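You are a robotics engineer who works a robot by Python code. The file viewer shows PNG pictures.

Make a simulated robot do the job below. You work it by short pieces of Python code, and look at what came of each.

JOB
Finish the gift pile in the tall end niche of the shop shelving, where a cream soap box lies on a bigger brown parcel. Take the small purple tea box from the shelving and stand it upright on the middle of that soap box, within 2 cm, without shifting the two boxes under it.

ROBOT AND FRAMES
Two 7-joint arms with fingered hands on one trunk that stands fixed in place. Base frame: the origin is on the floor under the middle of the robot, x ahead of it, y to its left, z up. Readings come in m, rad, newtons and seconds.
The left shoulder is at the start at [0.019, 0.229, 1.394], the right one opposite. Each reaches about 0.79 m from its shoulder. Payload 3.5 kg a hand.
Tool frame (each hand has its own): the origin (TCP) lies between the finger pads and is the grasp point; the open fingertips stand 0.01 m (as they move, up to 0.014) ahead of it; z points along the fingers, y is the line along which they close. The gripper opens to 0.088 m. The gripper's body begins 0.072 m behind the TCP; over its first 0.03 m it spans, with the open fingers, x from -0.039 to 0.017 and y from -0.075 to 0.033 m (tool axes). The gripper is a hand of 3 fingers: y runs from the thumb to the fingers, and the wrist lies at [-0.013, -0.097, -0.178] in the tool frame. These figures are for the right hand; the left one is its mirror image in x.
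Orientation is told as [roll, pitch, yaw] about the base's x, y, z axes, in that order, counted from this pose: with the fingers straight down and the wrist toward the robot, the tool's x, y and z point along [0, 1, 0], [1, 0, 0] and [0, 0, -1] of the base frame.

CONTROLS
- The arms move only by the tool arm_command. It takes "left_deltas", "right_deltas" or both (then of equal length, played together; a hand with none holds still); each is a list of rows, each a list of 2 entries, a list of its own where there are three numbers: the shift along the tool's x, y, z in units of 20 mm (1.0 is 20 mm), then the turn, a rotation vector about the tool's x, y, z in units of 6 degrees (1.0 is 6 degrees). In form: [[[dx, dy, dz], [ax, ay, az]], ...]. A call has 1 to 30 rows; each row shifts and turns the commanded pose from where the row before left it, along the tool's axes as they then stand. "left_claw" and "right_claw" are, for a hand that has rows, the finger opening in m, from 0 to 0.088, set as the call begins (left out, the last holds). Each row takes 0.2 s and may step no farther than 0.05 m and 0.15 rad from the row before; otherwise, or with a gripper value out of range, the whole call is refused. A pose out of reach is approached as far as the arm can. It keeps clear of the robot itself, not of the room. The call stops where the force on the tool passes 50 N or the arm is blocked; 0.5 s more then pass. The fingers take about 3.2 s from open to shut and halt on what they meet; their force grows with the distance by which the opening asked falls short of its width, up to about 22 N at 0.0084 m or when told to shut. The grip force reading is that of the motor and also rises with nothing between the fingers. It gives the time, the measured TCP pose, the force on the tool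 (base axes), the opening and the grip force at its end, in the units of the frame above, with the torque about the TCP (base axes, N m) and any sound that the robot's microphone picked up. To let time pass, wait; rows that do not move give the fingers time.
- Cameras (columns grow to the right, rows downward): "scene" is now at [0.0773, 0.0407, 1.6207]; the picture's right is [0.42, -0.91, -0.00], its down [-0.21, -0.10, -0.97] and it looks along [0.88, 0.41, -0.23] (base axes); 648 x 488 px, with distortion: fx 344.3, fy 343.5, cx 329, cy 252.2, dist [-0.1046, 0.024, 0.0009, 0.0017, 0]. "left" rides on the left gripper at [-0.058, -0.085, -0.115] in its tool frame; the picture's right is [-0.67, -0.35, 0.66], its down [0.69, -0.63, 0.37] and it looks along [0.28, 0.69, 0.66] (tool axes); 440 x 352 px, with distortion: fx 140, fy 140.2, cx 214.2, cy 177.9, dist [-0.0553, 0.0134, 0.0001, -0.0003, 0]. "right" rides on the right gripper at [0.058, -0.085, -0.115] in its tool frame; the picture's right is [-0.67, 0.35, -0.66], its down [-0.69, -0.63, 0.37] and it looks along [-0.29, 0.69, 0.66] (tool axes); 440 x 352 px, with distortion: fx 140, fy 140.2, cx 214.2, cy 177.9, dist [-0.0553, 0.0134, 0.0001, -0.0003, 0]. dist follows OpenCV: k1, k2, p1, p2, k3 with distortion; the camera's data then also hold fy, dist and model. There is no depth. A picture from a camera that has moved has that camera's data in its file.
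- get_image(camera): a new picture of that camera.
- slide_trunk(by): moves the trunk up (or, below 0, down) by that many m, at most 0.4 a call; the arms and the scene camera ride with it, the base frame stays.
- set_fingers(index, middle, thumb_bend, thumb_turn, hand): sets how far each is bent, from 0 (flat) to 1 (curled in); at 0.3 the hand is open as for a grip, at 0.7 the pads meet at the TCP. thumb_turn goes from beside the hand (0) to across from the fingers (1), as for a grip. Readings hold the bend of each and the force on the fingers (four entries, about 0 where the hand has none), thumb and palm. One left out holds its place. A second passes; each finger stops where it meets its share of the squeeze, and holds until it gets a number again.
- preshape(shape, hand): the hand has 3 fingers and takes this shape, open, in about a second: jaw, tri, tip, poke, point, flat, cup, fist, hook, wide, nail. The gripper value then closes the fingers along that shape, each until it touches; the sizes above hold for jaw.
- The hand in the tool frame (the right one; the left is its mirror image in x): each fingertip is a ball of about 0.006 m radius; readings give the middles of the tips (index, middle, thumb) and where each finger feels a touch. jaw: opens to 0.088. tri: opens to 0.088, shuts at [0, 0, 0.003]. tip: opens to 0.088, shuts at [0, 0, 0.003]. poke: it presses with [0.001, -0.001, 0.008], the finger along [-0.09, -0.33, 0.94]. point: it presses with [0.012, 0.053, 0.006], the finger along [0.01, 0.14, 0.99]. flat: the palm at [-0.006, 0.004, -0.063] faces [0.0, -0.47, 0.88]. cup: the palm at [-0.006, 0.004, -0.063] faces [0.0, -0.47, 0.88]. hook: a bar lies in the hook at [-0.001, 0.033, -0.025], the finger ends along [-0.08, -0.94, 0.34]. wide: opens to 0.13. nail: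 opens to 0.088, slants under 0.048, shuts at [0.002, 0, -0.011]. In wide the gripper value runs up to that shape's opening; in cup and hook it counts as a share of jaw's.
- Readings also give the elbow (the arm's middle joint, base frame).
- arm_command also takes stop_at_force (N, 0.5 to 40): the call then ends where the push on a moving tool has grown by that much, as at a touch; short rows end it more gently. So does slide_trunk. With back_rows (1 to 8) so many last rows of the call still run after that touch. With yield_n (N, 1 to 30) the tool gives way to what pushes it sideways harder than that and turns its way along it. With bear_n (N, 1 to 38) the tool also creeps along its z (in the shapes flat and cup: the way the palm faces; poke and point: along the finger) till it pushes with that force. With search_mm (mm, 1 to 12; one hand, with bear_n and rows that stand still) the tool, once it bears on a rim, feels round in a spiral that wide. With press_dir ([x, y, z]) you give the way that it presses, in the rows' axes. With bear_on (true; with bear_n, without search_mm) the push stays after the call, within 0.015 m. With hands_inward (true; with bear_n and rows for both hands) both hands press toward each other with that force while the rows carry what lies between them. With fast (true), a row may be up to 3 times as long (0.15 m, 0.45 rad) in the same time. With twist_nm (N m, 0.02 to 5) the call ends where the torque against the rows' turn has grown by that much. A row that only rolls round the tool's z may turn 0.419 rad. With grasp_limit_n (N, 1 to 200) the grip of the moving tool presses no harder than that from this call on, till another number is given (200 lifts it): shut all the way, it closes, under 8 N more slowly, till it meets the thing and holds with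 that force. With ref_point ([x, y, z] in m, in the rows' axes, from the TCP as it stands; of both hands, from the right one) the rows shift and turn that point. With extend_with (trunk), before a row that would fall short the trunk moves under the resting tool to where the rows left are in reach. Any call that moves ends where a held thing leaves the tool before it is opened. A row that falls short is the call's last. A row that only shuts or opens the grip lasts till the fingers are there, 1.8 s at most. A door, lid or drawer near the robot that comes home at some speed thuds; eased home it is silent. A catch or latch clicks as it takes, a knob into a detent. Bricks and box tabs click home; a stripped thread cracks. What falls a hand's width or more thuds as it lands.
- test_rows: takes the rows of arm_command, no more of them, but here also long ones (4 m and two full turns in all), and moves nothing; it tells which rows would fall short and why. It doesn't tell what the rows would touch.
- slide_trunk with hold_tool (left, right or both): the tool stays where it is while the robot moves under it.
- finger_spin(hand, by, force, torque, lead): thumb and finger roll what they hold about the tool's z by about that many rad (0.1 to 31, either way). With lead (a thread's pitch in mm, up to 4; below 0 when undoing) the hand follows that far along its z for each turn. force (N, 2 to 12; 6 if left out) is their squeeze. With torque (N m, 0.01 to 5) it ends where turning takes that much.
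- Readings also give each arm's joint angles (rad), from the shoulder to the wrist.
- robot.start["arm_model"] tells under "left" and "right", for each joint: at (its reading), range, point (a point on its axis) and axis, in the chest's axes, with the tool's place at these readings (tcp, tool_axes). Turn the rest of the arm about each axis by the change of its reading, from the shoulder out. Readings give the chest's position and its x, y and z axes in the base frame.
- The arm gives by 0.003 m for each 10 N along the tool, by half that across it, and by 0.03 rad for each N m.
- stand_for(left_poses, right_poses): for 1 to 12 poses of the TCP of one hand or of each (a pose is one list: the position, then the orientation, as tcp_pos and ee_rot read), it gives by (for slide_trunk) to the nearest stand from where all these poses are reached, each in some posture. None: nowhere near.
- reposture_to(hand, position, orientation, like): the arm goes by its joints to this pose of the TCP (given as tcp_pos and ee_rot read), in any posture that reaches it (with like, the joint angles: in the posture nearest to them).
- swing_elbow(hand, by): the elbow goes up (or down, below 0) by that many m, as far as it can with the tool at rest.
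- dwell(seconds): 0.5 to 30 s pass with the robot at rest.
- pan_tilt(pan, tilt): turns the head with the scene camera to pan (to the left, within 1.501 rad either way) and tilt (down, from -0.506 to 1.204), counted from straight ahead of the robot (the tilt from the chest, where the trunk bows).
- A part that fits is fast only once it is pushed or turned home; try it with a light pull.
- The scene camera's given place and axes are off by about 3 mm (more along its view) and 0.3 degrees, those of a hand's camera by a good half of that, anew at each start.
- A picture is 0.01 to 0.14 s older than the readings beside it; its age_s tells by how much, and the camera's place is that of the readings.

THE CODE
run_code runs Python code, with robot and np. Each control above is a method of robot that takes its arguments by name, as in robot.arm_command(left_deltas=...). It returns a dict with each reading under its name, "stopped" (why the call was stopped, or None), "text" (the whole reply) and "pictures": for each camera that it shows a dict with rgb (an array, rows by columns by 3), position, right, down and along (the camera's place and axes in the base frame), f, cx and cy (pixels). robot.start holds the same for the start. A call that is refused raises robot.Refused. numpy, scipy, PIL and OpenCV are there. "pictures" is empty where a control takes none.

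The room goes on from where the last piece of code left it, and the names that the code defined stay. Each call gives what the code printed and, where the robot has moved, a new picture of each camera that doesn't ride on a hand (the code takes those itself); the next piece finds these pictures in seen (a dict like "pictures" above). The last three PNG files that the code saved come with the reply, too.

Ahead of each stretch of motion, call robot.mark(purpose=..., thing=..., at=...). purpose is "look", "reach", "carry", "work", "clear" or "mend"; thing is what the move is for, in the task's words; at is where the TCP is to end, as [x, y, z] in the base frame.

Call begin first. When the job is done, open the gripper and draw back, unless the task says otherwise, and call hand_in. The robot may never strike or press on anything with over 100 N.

Request:
begin()

```text
The code runs in /workdir/runs/start0.
t: 0.0
left_tcp_pos: [0.2395, 0.2474, 1.6639]
left_ee_rot: [-0.003, 0.0, 0.001]
left_wrist_force: [0.4, -0.3, 0.2]
left_torque: [0.0, 0.02, 0.03]
left_opening: 0.0876
left_gripper_force: 0.0
left_shape: jaw
left_bend: [0.3, 0.3, 0.3, 0.97]
left_finger forces: [0.0, 0.1, 0.0, 0.0, 0.0, 0.0]
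left_fingertips: [[-0.0052, 0.0498, 0.0025], [0.0087, 0.0502, 0.0028], [0.0005, -0.0496, 0.0005]]
left_joint angles: [2.719, 1.382, -1.372, 1.518, -2.4, 2.857, 2.693]
left_elbow: [0.0835, 0.4247, 1.6145]
right_tcp_pos: [0.3428, -0.0012, 1.6637]
right_ee_rot: [0.001, -0.001, 0.0]
right_wrist_force: [-0.1, 0.6, -0.1]
right_torque: [0.01, 0.05, 0.01]
right_opening: 0.0877
right_gripper_force: 0.1
right_shape: jaw
right_bend: [0.3, 0.3, 0.3, 0.97]
right_finger forces: [0.0, 0.1, 0.0, 0.0, 0.0, 0.1]
right_fingertips: [[0.0054, 0.0495, 0.0022], [-0.0088, 0.0494, 0.0019], [0.0007, -0.0504, 0.0009]]
right_joint angles: [2.726, 0.644, -1.602, 0.976, -1.855, 2.222, -3.011]
right_elbow: [0.1355, -0.219, 1.6745]
trunk travel left (down, up): [-0.431, 0.024]
chest position: [-0.0286, 0.0012, 1.3561]
chest axes: [[1.0, 0.0, -0.0029], [0.0, 1.0, -0.0011], [0.0029, 0.0011, 1.0]]
head pan, tilt: [0.431, 0.23]
at 0 s; pictures: scene
```

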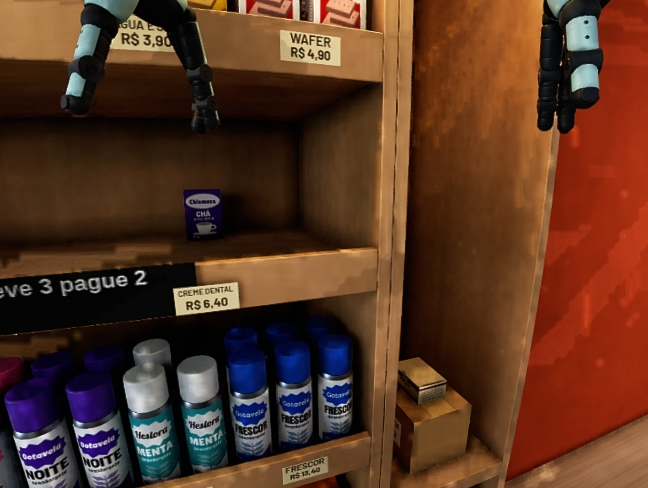

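```python
import numpy as np, cv2, json
from PIL import Image
s=robot.start
for k,v in s.items():
    if k not in('pictures','text'): print(k, v)
p=s['pictures']['scene']
print({k:v for k,v in p.items() if k!='rgb'})
Image.fromarray(p['rgb']).resize((1296,976),Image.LANCZOS).save('scene0.png')
P0=p
for c in('left','right'):
    r=robot.get_image(camera=c)
    q=r['pictures'][c]
    print({k:v for k,v in q.items() if k!='rgb'})
    globals()['P0'+c]=q
    Image.fromarray(q['rgb']).resize((1320,1056),Image.LANCZOS).save(c+'0.png')
```

```text
stopped None
t 0.0
left_tcp_pos [0.2395, 0.2474, 1.6639]
left_ee_rot [-0.003, 0.0, 0.001]
left_wrist_force [0.4, -0.3, 0.2]
left_torque [0.0, 0.02, 0.03]
left_opening 0.0876
left_gripper_force 0.0
left_shape jaw
left_bend [0.3, 0.3, 0.3, 0.97]
left_finger forces [0.0, 0.1, 0.0, 0.0, 0.0, 0.0]
left_fingertips [[-0.0052, 0.0498, 0.0025], [0.0087, 0.0502, 0.0028], [0.0005, -0.0496, 0.0005]]
left_joint angles [2.719, 1.382, -1.372, 1.518, -2.4, 2.857, 2.693]
left_elbow [0.0835, 0.4247, 1.6145]
right_tcp_pos [0.3428, -0.0012, 1.6637]
right_ee_rot [0.001, -0.001, 0.0]
right_wrist_force [-0.1, 0.6, -0.1]
right_torque [0.01, 0.05, 0.01]
right_opening 0.0877
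right_gripper_force 0.1
right_shape jaw
right_bend [0.3, 0.3, 0.3, 0.97]
right_finger forces [0.0, 0.1, 0.0, 0.0, 0.0, 0.1]
right_fingertips [[0.0054, 0.0495, 0.0022], [-0.0088, 0.0494, 0.0019], [0.0007, -0.0504, 0.0009]]
right_joint angles [2.726, 0.644, -1.602, 0.976, -1.855, 2.222, -3.011]
right_elbow [0.1355, -0.219, 1.6745]
trunk travel left (down, up) [-0.431, 0.024]
chest position [-0.0286, 0.0012, 1.3561]
chest axes [[1.0, 0.0, -0.0029], [0.0, 1.0, -0.0011], [0.0029, 0.0011, 1.0]]
head pan, tilt [0.431, 0.23]
arm_model {'left': {'at': [2.71905, 1.3823, -1.37183, 1.51896, -2.39896, 2.8571, 2.69304], 'range': [[-1.15192, 2.96706], [-0.40143, 2.56563], [-2.56563, 2.56563], [0.03491, 2.51327], [-2.86234, 2.86234], [-2.86234, 2.86234], [-3.00197, 3.00197]], 'point': [[0.039, 0.1716, 0.0014], [0.0471, 0.2277, 0.0378], [0.0644, 0.2924, 0.0984], [0.1099, 0.4233, 0.2599], [0.132, 0.3847, 0.3449], [0.1677, 0.2565, 0.4866], [0.201, 0.2565, 0.4427]], 'axis': [[0.0002, -0.955, -0.2965], [-0.9124, -0.1216, 0.3909], [-0.1919, -0.7165, -0.6707], [0.9659, -0.0166, -0.2586], [-0.1838, 0.6595, -0.7289], [-0.6011, 0.7806, 0.1715], [-0.6043, 0.0003, 0.7968]], 'slides': [False, False, False, False, False, False, False], 'tcp': [0.2651, 0.2437, 0.309], 'tool_axes': [[0.0004, 1.0, -0.0001], [1.0, -0.0004, 0.0031], [0.0031, -0.0001, -1.0]]}, 'right': {'at': [2.72638, 0.64333, -1.60186, 0.97494, -1.85598, 2.22128, -3.00982], 'range': [[-1.15192, 2.96706], [-0.40143, 2.56563], [-2.56563, 2.56563], [0.03491, 2.51327], [-2.86234, 2.86234], [-2.86234, 2.86234], [-3.00197, 3.00197]], 'point': [[0.039, -0.1744, 0.001], [0.047, -0.2306, 0.0374], [0.0812, -0.2367, 0.1208], [0.1659, -0.2225, 0.3154], [0.2042, -0.1689, 0.3852], [0.2719, -0.0176, 0.4867], [0.3052, -0.0175, 0.4429]], 'axis': [[-0.0002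, -0.9557, 0.2945], [0.9154, -0.1188, -0.3847], [0.3791, -0.0678, 0.9229], [-0.9107, 0.1496, 0.3851], [0.3486, 0.7784, 0.5221], [0.2121, 0.8596, -0.465], [0.6043, 0.0018, -0.7967]], 'slides': [False, False, False, False, False, False, False], 'tcp': [0.3694, -0.0045, 0.3092], 'tool_axes': [[0.0005, 1.0, 0.0026], [1.0, -0.0005, 0.0031], [0.0031, 0.0026, -1.0]]}}
{'position': array([0.0773, 0.0407, 1.6207]), 'right': array([ 4.173e-01, -9.088e-01, -2.000e-04]), 'down': array([-0.2107, -0.0965, -0.9728]), 'along': array([ 0.884 ,  0.406 , -0.2317]), 'f': 344.3, 'cx': 329.0, 'cy': 252.2, 'fy': 343.5, 'dist': array([-0.1046,  0.024 ,  0.0009,  0.0017,  0.    ]), 'model': 'radial', 'age_s': 0.11}
{'position': array([0.1535, 0.1888, 1.7785]), 'right': array([-0.3492, -0.6709, -0.6542]), 'down': array([-0.63  ,  0.6849, -0.3661]), 'along': array([ 0.6936,  0.2843, -0.6618]), 'f': 140.0, 'cx': 214.2, 'cy': 177.9, 'fy': 140.2, 'dist': array([-0.0553,  0.0134,  0.0001, -0.0003,  0.    ]), 'model': 'radial', 'age_s': 0.128}
{'position': array([0.2582, 0.057 , 1.7779]), 'right': array([ 0.3483, -0.6708,  0.6548]), 'down': array([-0.6296, -0.6849, -0.3666]), 'along': array([ 0.6944, -0.2846, -0.661 ]), 'f': 140.0, 'cx': 214.2, 'cy': 177.9, 'fy': 140.2, 'dist': array([-0.0553,  0.0134,  0.0001, -0.0003,  0.    ]), 'model': 'radial', 'age_s': 0.109}
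at 0 s; pictures: scene0.png, left0.png, right0.png
```

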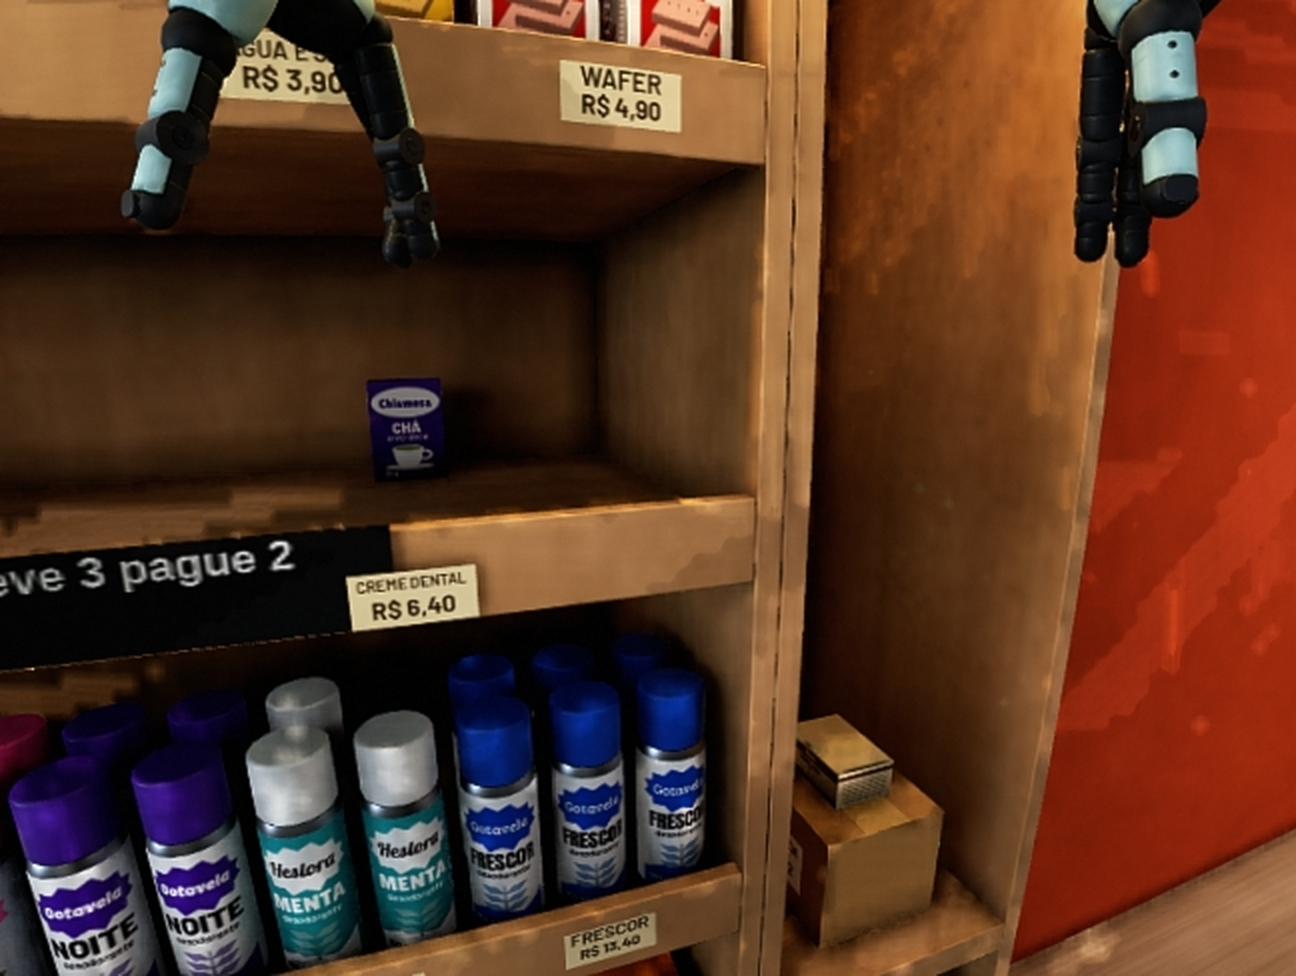

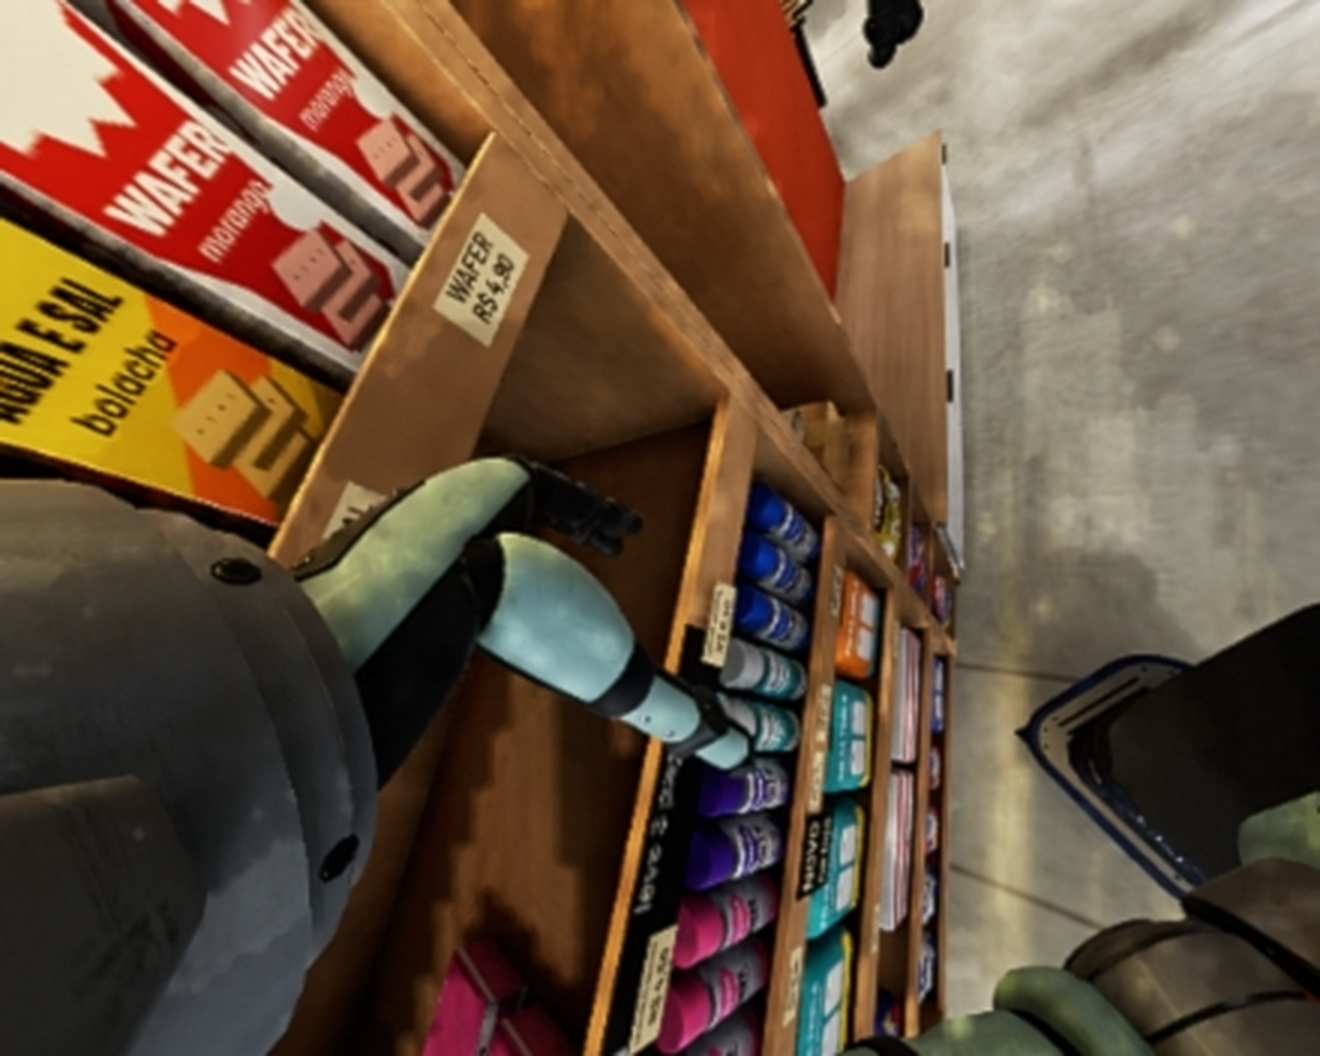

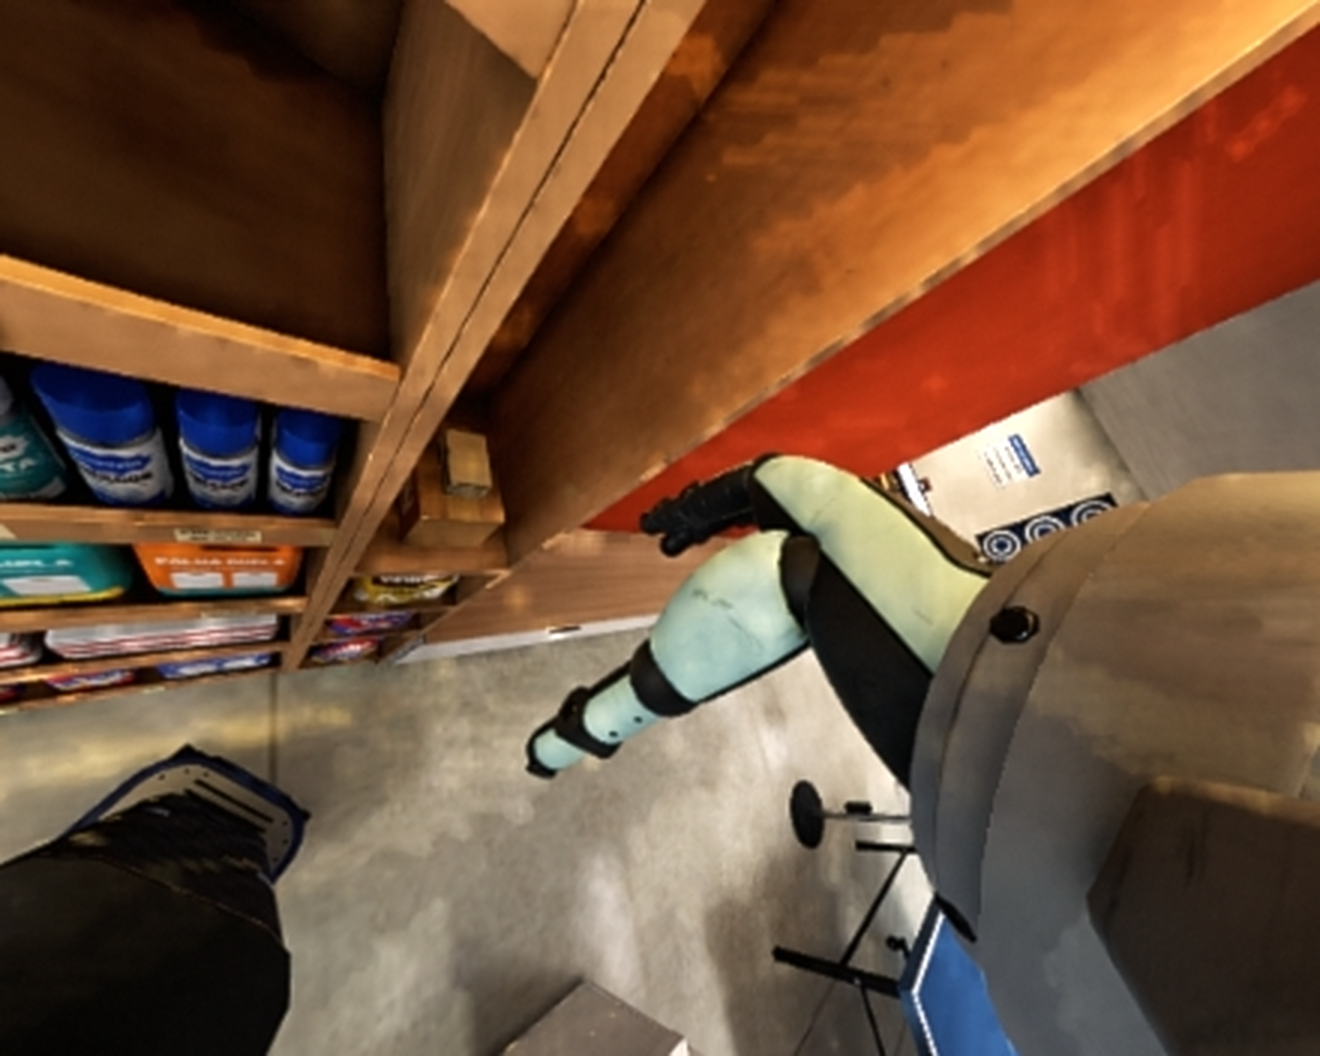

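```python
from scipy.spatial.transform import Rotation as Rot
from PIL import ImageDraw
def K(p): return np.array([[p['f'],0,p['cx']],[0,p.get('fy',p['f']),p['cy']],[0,0,1.]])
def Rc(p):
    M=np.array([p['right'],p['down'],p['along']],float).T
    u,s,vt=np.linalg.svd(M); return u@vt
def ray(p,uv):
    n=cv2.undistortPointsIter(np.array([[uv]],float),K(p),np.array(p['dist'],float),None,None,(3,100,1e-9))[0,0]
    d=Rc(p)@np.array([n[0],n[1],1]); return np.array(p['position'],float),d/np.linalg.norm(d)
def proj(p,X):
    X=np.atleast_2d(np.array(X,float)); c=(X-p['position'])@Rc(p)
    return cv2.projectPoints(c,np.zeros(3),np.zeros(3),K(p),np.array(p['dist'],float))[0][:,0]
def tri(*obs):
    A=np.zeros((3,3));b=np.zeros(3)
    for p,uv in obs:
        o,d=ray(p,uv);M=np.eye(3)-np.outer(d,d);A+=M;b+=M@o
    X=np.linalg.solve(A,b)
    return X.round(4),[np.round(proj(p,X)[0]-uv,1).tolist() for p,uv in obs]
def hit(p,uv,n,c):
    o,d=ray(p,uv);n=np.array(n,float);return o+d*(c-n@o)/(n@d)
def zoom(p,box,name,sc=8,gam=1.0,step=10,pts=None,lines=None):
    x0,y0,x1,y1=box
    a=p['rgb'][y0:y1,x0:x1].astype(float)/255
    a=(a**gam*255).astype(np.uint8)
    im=Image.fromarray(a).resize(((x1-x0)*sc,(y1-y0)*sc),Image.BICUBIC)
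    d=ImageDraw.Draw(im)
    T=lambda u,v:((u-x0+.5)*sc,(v-y0+.5)*sc)
    for x in range(-(-x0//step)*step,x1,step):
        X=T(x,0)[0]; d.line([X,0,X,8],fill='yellow'); d.text((X+2,8),str(x),fill='yellow')
        for y in range(-(-y0//step)*step,y1,step):
            Y=T(0,y)[1]; d.ellipse([X-1,Y-1,X+1,Y+1],fill='cyan')
    for y in range(-(-y0//step)*step,y1,step):
        Y=T(0,y)[1]; d.line([0,Y,8,Y],fill='yellow'); d.text((10,Y-5),str(y),fill='yellow')
    if pts is not None:
        for u,v in pts:
            X,Y=T(u,v); d.ellipse([X-3,Y-3,X+3,Y+3],outline='lime')
    if lines is not None:
        for a,b in lines: d.line([*T(*a),*T(*b)],fill='lime')
    im.save(name)
zoom(P0,(160,170,260,260),'a.png',10,0.6)
zoom(P0,(380,340,520,488),'b.png',7,0.7)
zoom(P0right,(100,110,200,210),'c.png',10,0.7)
```

```text
at 0 s; pictures: a.png, b.png, c.png
```

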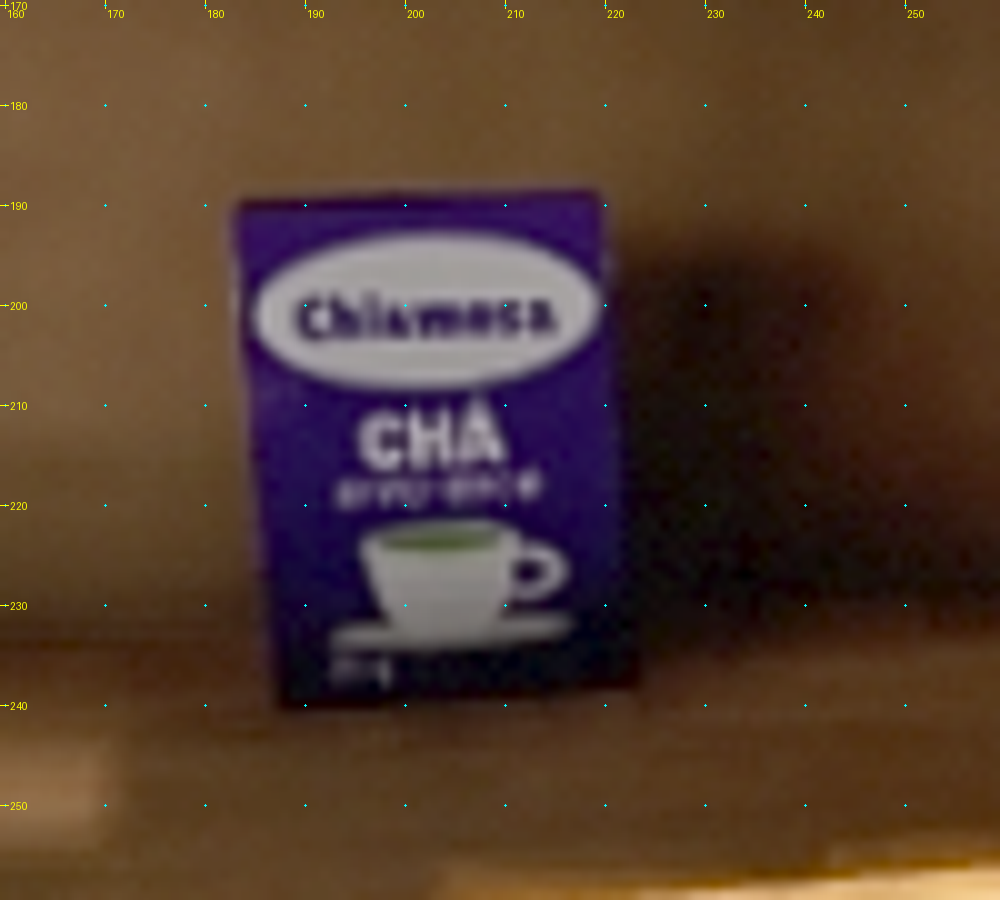

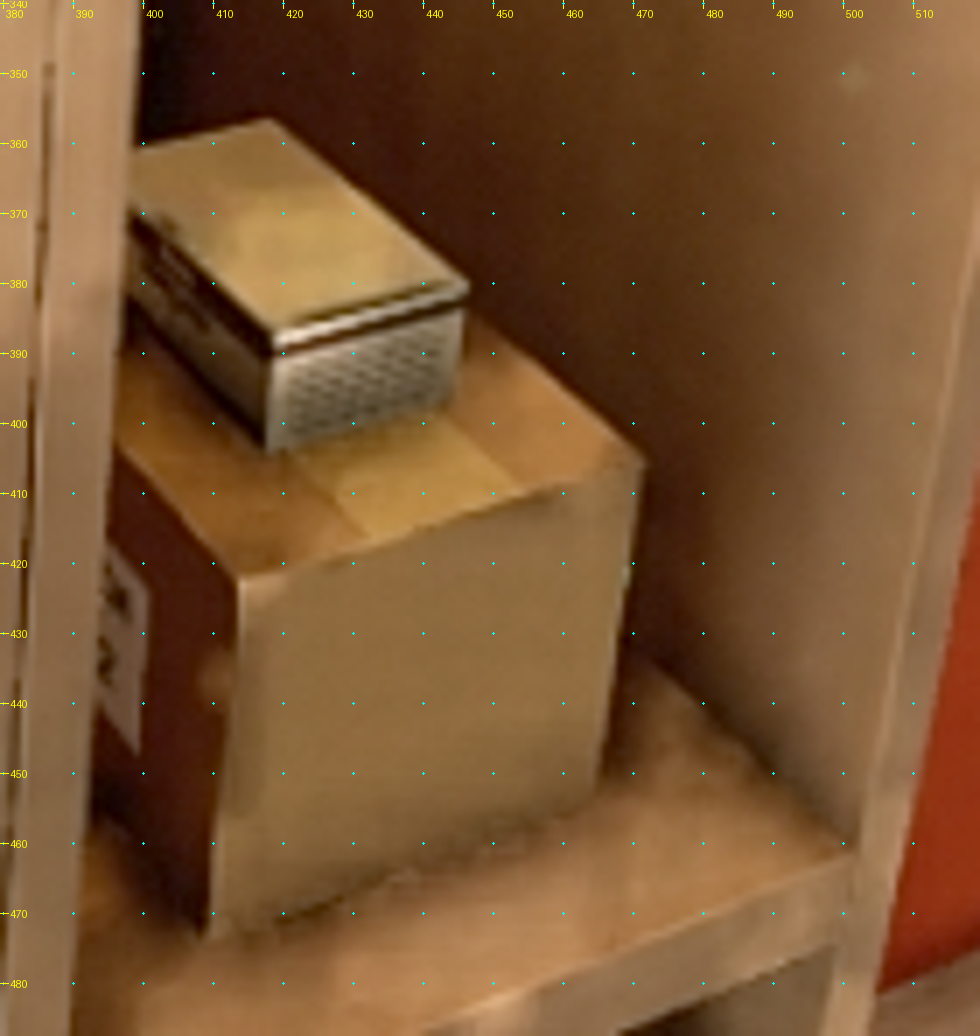

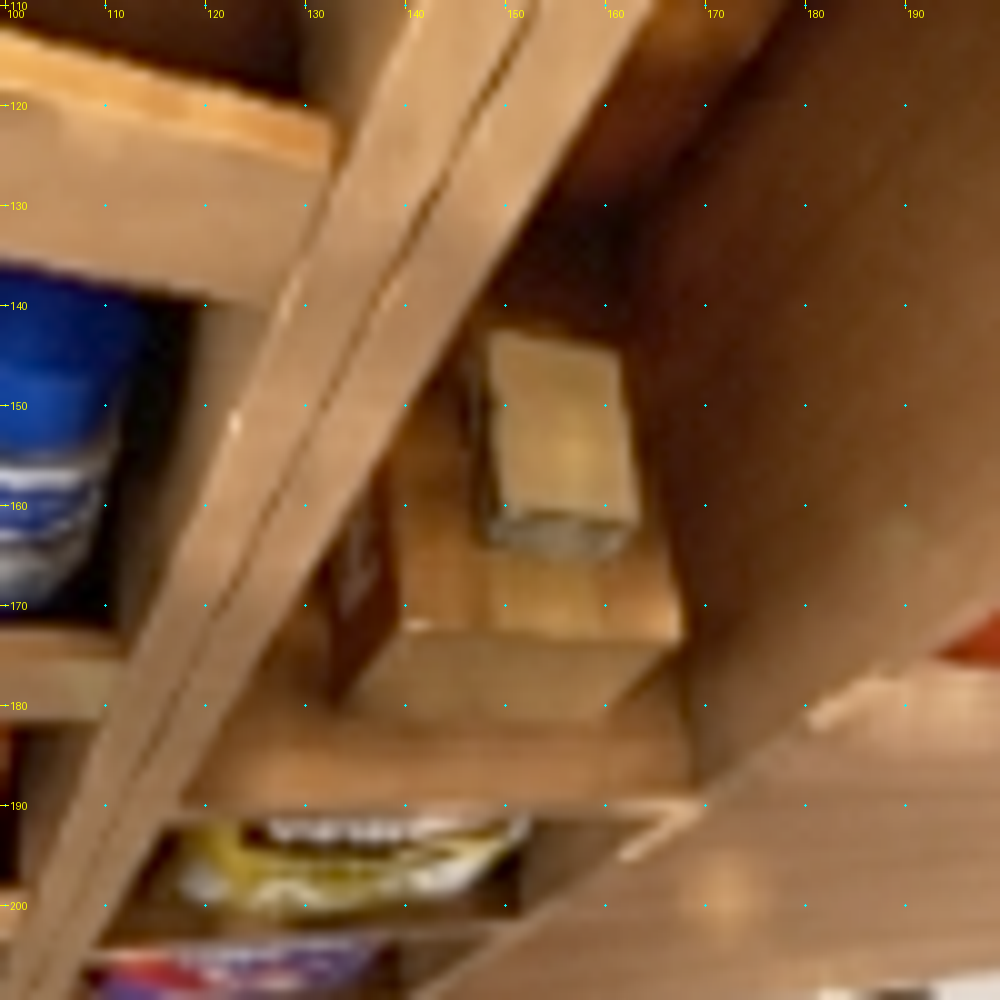

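```python
L=P0left;R=P0right
print('soap FL',tri((P0,(418.5,386.8)),(R,(149.7,160.3))))
print('soap FR',tri((P0,(446.3,379.7)),(R,(163.4,161.4))))
print('soap BR',tri((P0,(418,356.5)),(R,(161.3,144.7))))
print('parcel FL',tri((P0,(413.6,422.3)),(R,(140,172.2))))
print('parcel FR',tri((P0,(471.3,405.3)),(R,(167.8,173.2))))
print('parcel FL bot',tri((P0,(409.3,473.3)),(R,(132.8,181))))
print('niche floor R',tri((P0,(501.5,461)),(R,(169,189))))
print('lip top R',tri((P0,(376.5,250)),(R,(132.5,126.3)),(L,(728/3,397/3))))
zoom(P0,(270,0,420,130),'a.png',7,0.7)
zoom(P0,(270,200,420,320),'b.png',7,0.7)
zoom(L,(130,30,290,190),'c.png',6,0.8)
```

```text
soap FL (array([0.6007, 0.1174, 1.2637]), [[-2.4, -0.5], [0.8, 0.7]])
soap FR (array([0.6461, 0.0772, 1.2602]), [[-2.9, -0.6], [0.9, 0.8]])
soap BR (array([0.7053, 0.138 , 1.2612]), [[-2.0, -0.4], [0.7, 0.6]])
parcel FL (array([0.5514, 0.1117, 1.2293]), [[-1.7, -0.4], [0.6, 0.4]])
parcel FR (array([0.6434, 0.0287, 1.2211]), [[-2.4, -0.4], [0.7, 0.6]])
parcel FL bot (array([0.5542, 0.1129, 1.1191]), [[-2.6, -0.8], [0.8, 0.6]])
niche floor R (array([ 0.6488, -0.0366,  1.114 ]), [[-2.6, -0.6], [0.6, 0.5]])
lip top R (array([0.4577, 0.158 , 1.5292]), [[-3.2, 0.2], [1.3, -0.1], [0.9, -0.4]])
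at 0 s; pictures: a.png, b.png, c.png
```

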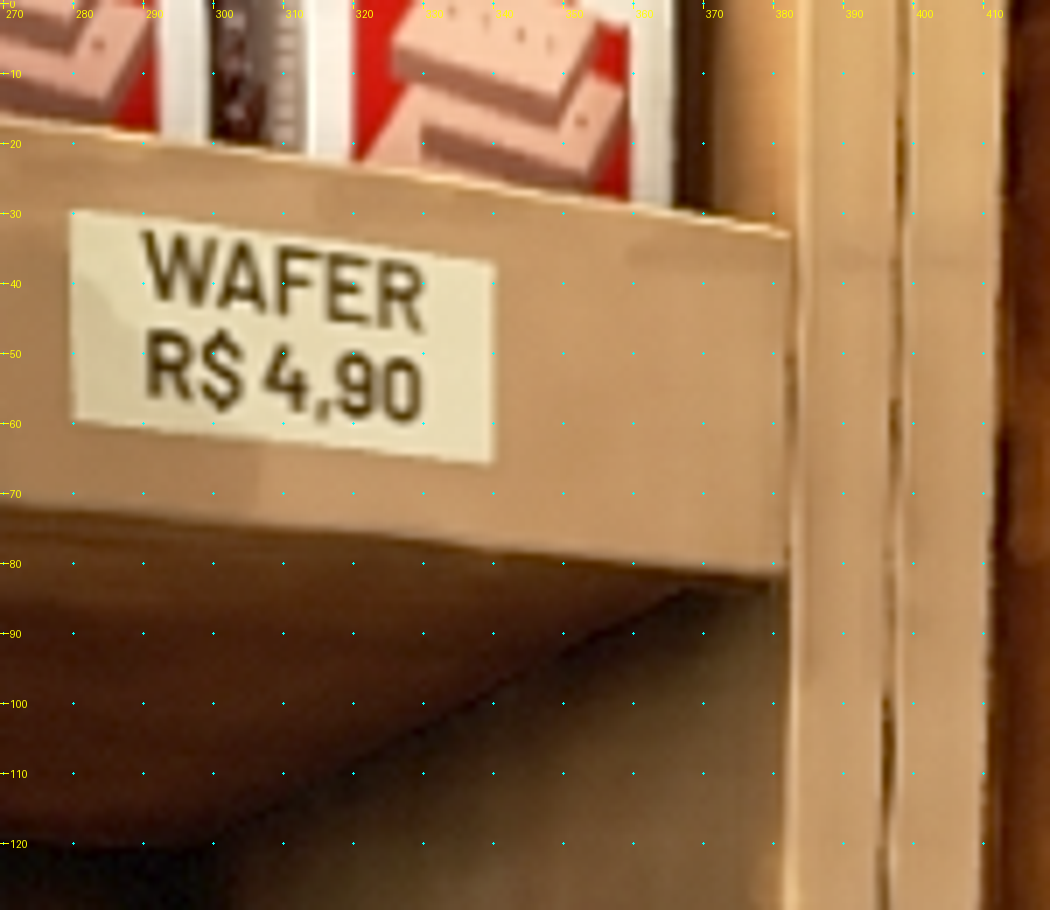

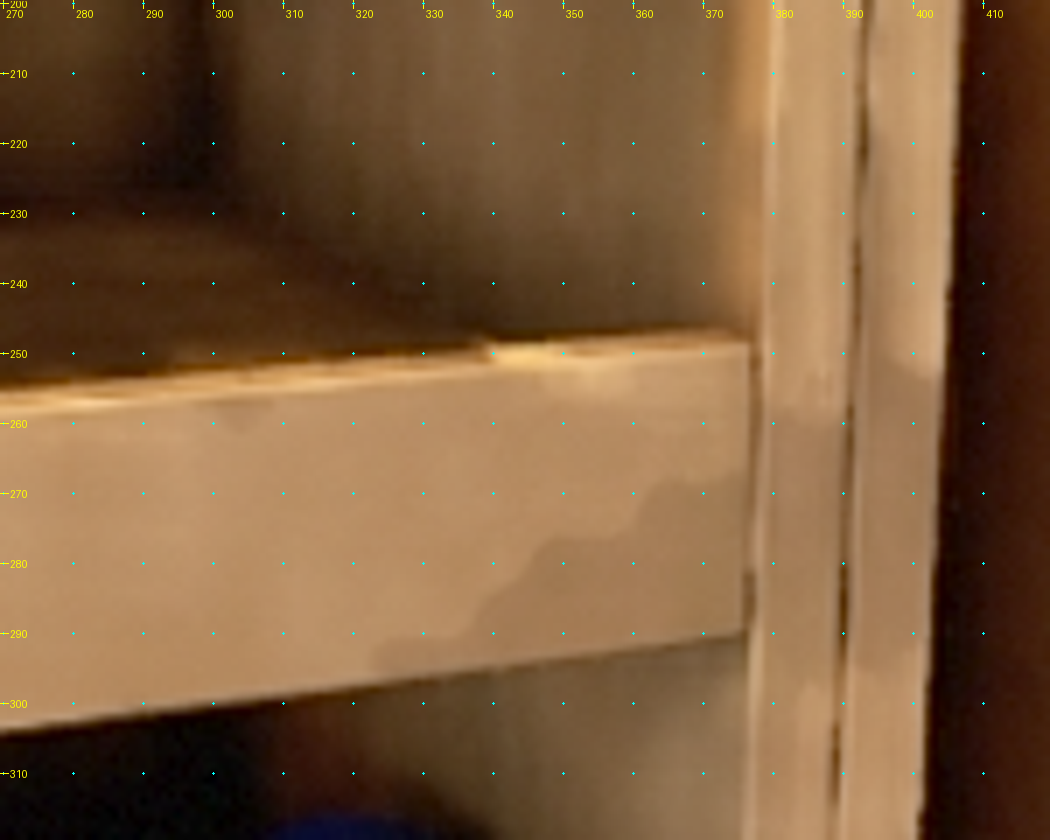

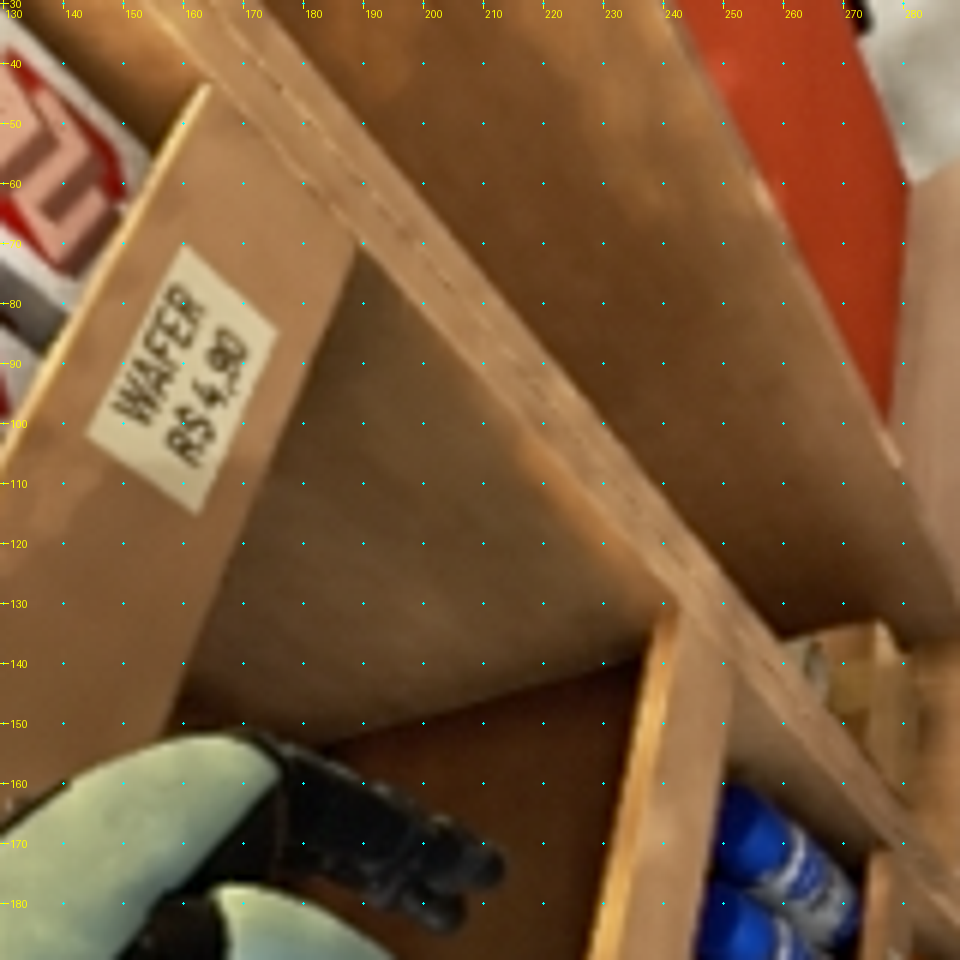

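```python
print('upper lip top R',tri((P0,(382.3,33)),(L,(164.3,44))))
print('upper lip bot R',tri((P0,(381.5,82.3)),(L,(189.3,70.3)),(R,(537/3-.3,78/3-.3))))
print('wafer TL',tri((P0,(279.5,29.5)),(L,(143.7,102))))
print('wafer TR',tri((P0,(340.3,37.3)),(L,(160,70))))
print('wafer BR',tri((P0,(340,65.8)),(L,(175.8,84.7))))
print('wafer BL',tri((P0,(280,59.5)),(L,(162.3,115.3))))
print('lip top R',tri((P0,(376.5,249)),(L,(242.5,131.5))))
print('lip bot R',tri((P0,(376,290)),(L,(251.5,142)),(R,(127.3,140.3))))
zoom(P0,(150,250,270,330),'a.png',8,0.7)
zoom(L,(200,150,300,260),'c.png',8,0.8)
zoom(R,(0,0,200,150),'b.png',6,0.5)
```

```text
upper lip top R (array([0.4637, 0.156 , 1.7682]), [[-0.6, 0.7], [-0.1, -0.7]])
upper lip bot R (array([0.4564, 0.1558, 1.7164]), [[-2.5, -0.8], [0.7, 0.5], [2.2, 1.5]])
wafer TL (array([0.383 , 0.2349, 1.7567]), [[-0.8, 0.7], [-0.1, -0.8]])
wafer TR (array([0.428 , 0.1897, 1.7569]), [[-0.5, 0.5], [-0.1, -0.5]])
wafer BR (array([0.4267, 0.1895, 1.7281]), [[-0.6, 0.5], [-0.0, -0.6]])
wafer BL (array([0.382 , 0.2343, 1.7281]), [[-1.0, 0.7], [-0.1, -0.8]])
lip top R (array([0.4644, 0.1574, 1.5284]), [[-1.1, 0.6], [0.1, -0.6]])
lip bot R (array([0.4588, 0.1572, 1.4791]), [[-3.1, 0.1], [1.0, -0.3], [1.2, -0.3]])
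at 0 s; pictures: a.png, c.png, b.png
```

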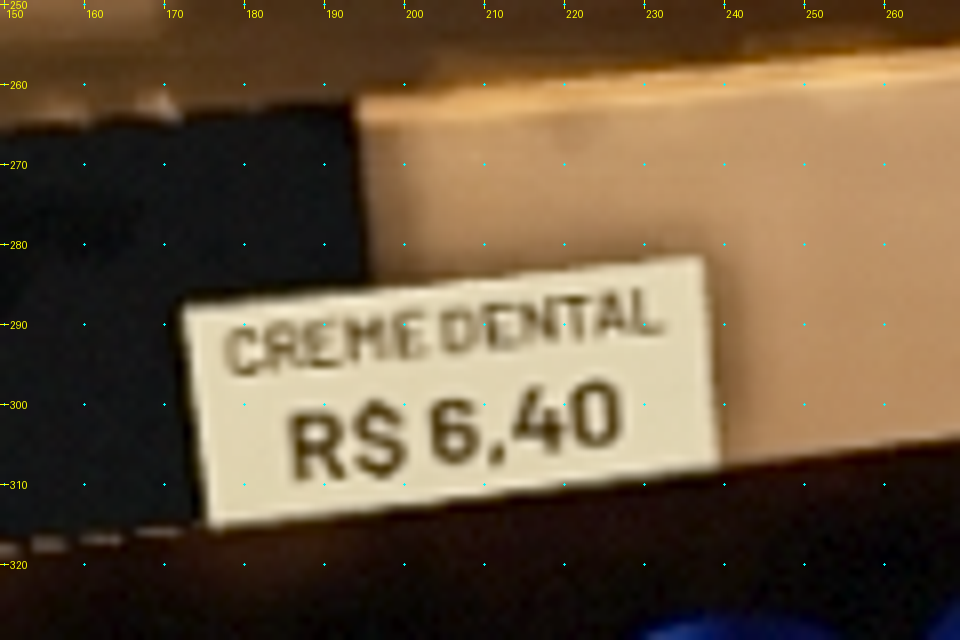

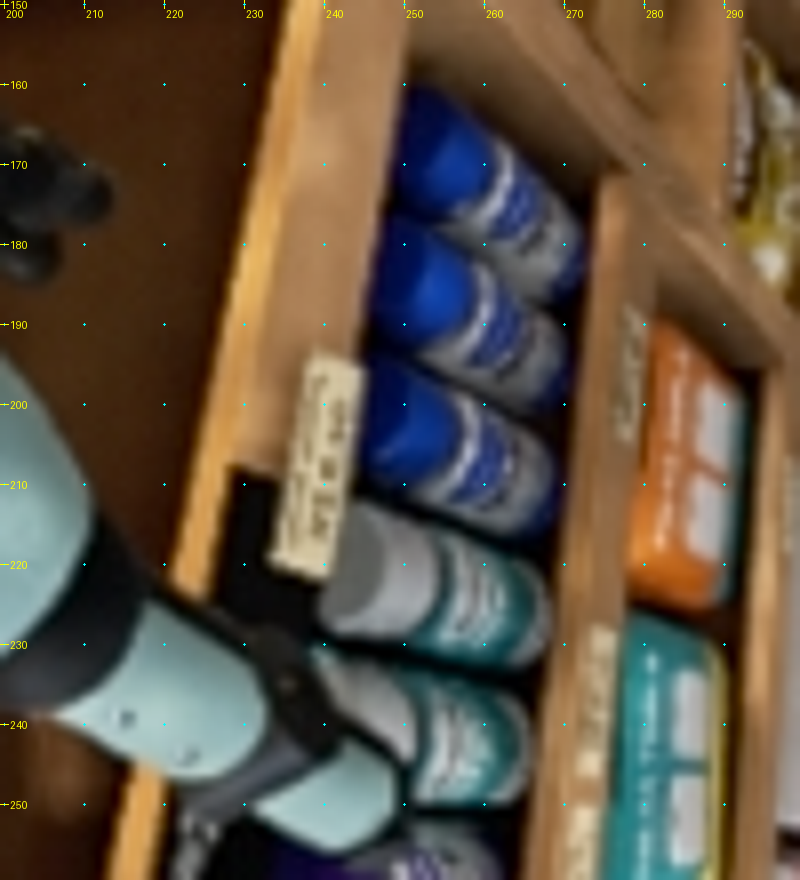

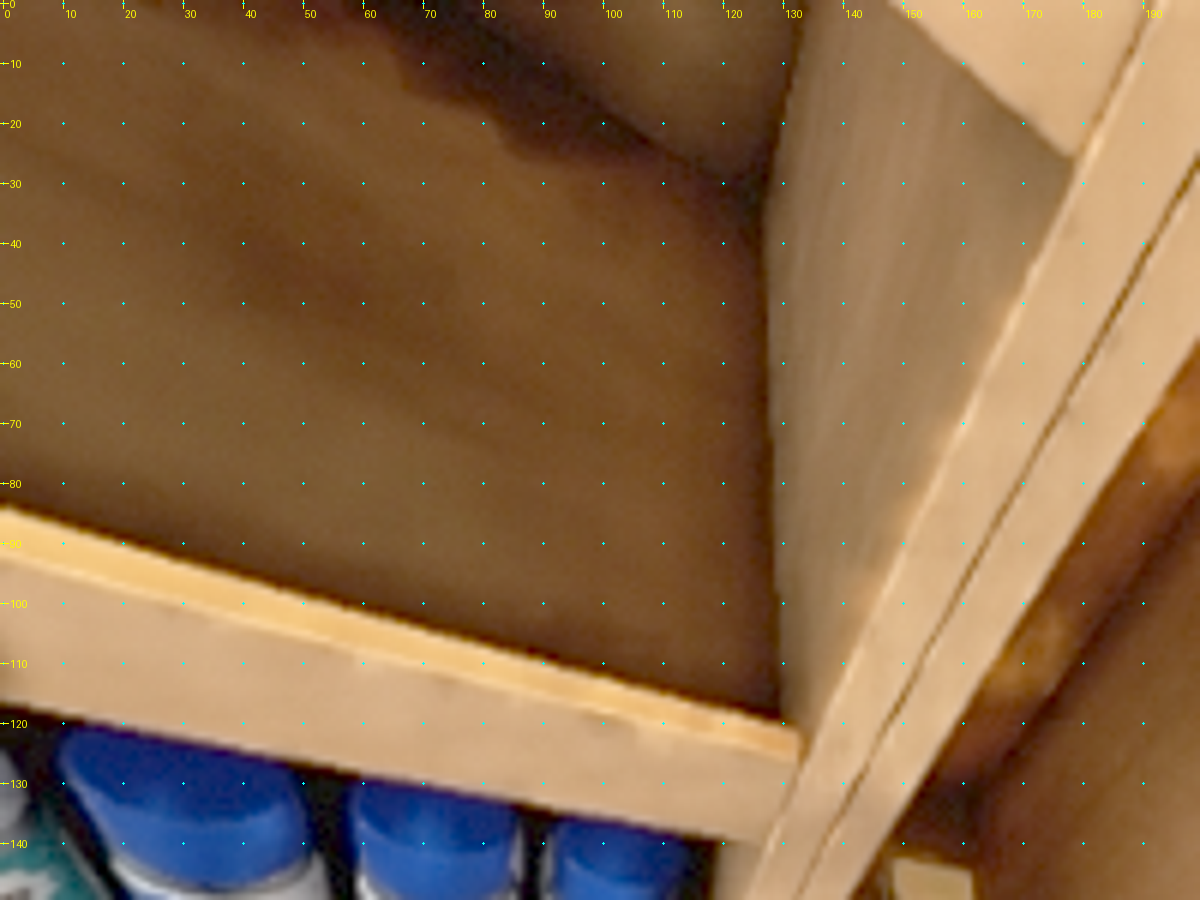

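```python
a=np.radians(45); n=np.array([np.cos(a),np.sin(a),0]); l=np.array([-np.sin(a),np.cos(a),0]); up=np.array([0,0,1.])
S=np.array([n,l,up])
def sh(X): return (S@np.array(X)).round(4)
def un(d,lat,z): return S.T@np.array([d,lat,z])
for nm,o in dict(tagTR=((P0,(237.3,281.3)),(L,(238.3,193))),tagBR=((P0,(239.5,307.7)),(L,(245,195))),tagTL=((P0,(172.3,287.7)),(L,(233,220.3))),tagBL=((P0,(175.5,315.5)),(L,(240.3,222))),blk=((P0,(194,262)),(L,(228,207.5)))).items():
    X,e=tri(*o);print(nm,X,sh(X),e)
for X in ([0.4637,0.156,1.7682],[0.383,0.2349,1.7567],[0.4644,0.1574,1.5284],[0.4577,0.158,1.5292],[0.6488,-0.0366,1.114],[0.6007,0.1174,1.2637],[0.6461,0.0772,1.2602],[0.7053,0.138,1.2612]): print(sh(X))
# orientation of the lip lines
for uv in[(376,290),(270,304),(180,315.5),(152,318)]: print('lipbot',sh(hit(P0,uv,up,1.479)))
for uv in[(132.5,126.3),(60,107.3),(1,92)]: print('liptop R',sh(hit(R,uv,up,1.529)))
for uv in[(132.5,121.5),(60,100.5),(1,84)]: print('liptop back R',sh(hit(R,uv,up,1.529)))
for uv in[(129.3,117),(128.3,80),(126.8,40)]: print('floor R',sh(hit(R,uv,l,-0.214)))
for uv in[(235,139.3),(210,146.5),(185,153)]: print('floor L',sh(hit(L,uv,l,-0.216)))
for uv in[(335,248),(298,226),(298,119),(370,83)]: print('floor S',sh(hit(P0,uv,l,-0.216)))
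for z in(1.495,1.5,1.505,1.51):
    A=hit(P0,(187.3,240.5),up,z);B=hit(P0,(223.5,238.2),up,z)
    print(z,sh(A),sh(B),np.linalg.norm(A-B), sh(hit(P0,(183,190),n,n@A)), sh(hit(P0,(219.7,189),n,n@B)))
print(sh(P0['position']))
```

```text
tagTR [0.3418 0.268  1.5094] [ 0.4312 -0.0522  1.5094] [[-1.5, 0.6], [0.0, -0.7]]
tagBR [0.342  0.2657 1.4811] [ 0.4297 -0.054   1.4811] [[0.0, -0.0], [0.0, 0.0]]
tagTL [0.2969 0.3134 1.5097] [0.4315 0.0117 1.5097] [[-1.8, 0.5], [-0.0, -0.8]]
tagBL [0.2963 0.3123 1.4806] [0.4303 0.0113 1.4806] [[-1.3, 0.4], [-0.0, -0.6]]
blk [0.3151 0.2988 1.5332] [ 0.4341 -0.0115  1.5332] [[-1.4, 0.4], [0.0, -0.6]]
[ 0.4382 -0.2176  1.7682]
[ 0.4369 -0.1047  1.7567]
[ 0.4397 -0.2171  1.5284]
[ 0.4354 -0.2119  1.5292]
[ 0.4329 -0.4847  1.114 ]
[ 0.5078 -0.3417  1.2637]
[ 0.5115 -0.4023  1.2602]
[ 0.5963 -0.4011  1.2612]
lipbot [ 0.4348 -0.217   1.479 ]
lipbot [ 0.4344 -0.0872  1.479 ]
lipbot [0.4335 0.006  1.479 ]
lipbot [0.4358 0.0332 1.479 ]
liptop R [ 0.4344 -0.2095  1.529 ]
liptop R [ 0.4358 -0.1084  1.529 ]
liptop R [ 0.4346 -0.0606  1.529 ]
liptop back R [ 0.4465 -0.2099  1.529 ]
liptop back R [ 0.4489 -0.1073  1.529 ]
liptop back R [ 0.4473 -0.0593  1.529 ]
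floor R [ 0.4924 -0.214   1.4899]
floor R [ 0.6145 -0.214   1.4916]
floor R [ 0.7921 -0.214   1.4897]
floor L [ 0.4797 -0.216   1.5054]
floor L [ 0.5875 -0.216   1.504 ]
floor L [ 0.736  -0.216   1.5068]
floor S [ 0.5697 -0.216   1.5031]
floor S [ 0.7867 -0.216   1.5055]
floor S [ 0.7736 -0.216   1.7228]
floor S [ 0.4611 -0.216   1.7213]
1.495 [0.7611 0.0078 1.495 ] [ 0.7589 -0.0591  1.495 ] 0.06695544053710215 [0.7611 0.0077 1.5894] [ 0.7589 -0.0579  1.5892]
1.5 [0.7341 0.0065 1.5   ] [ 0.732  -0.0578  1.5   ] 0.06429213741311252 [0.7341 0.0064 1.5907] [ 0.732  -0.0567  1.5904]
1.505 [0.7072 0.0051 1.505 ] [ 0.7052 -0.0565  1.505 ] 0.06162883428912284 [0.7072 0.0051 1.5919] [ 0.7052 -0.0554  1.5917]
1.51 [0.6802 0.0038 1.51  ] [ 0.6783 -0.0552  1.51  ] 0.058965531165133 [0.6802 0.0037 1.5932] [ 0.6783 -0.0541  1.5929]
[ 0.0834 -0.0259  1.6207]
at 0 s; pictures: none, as the robot has not moved
```

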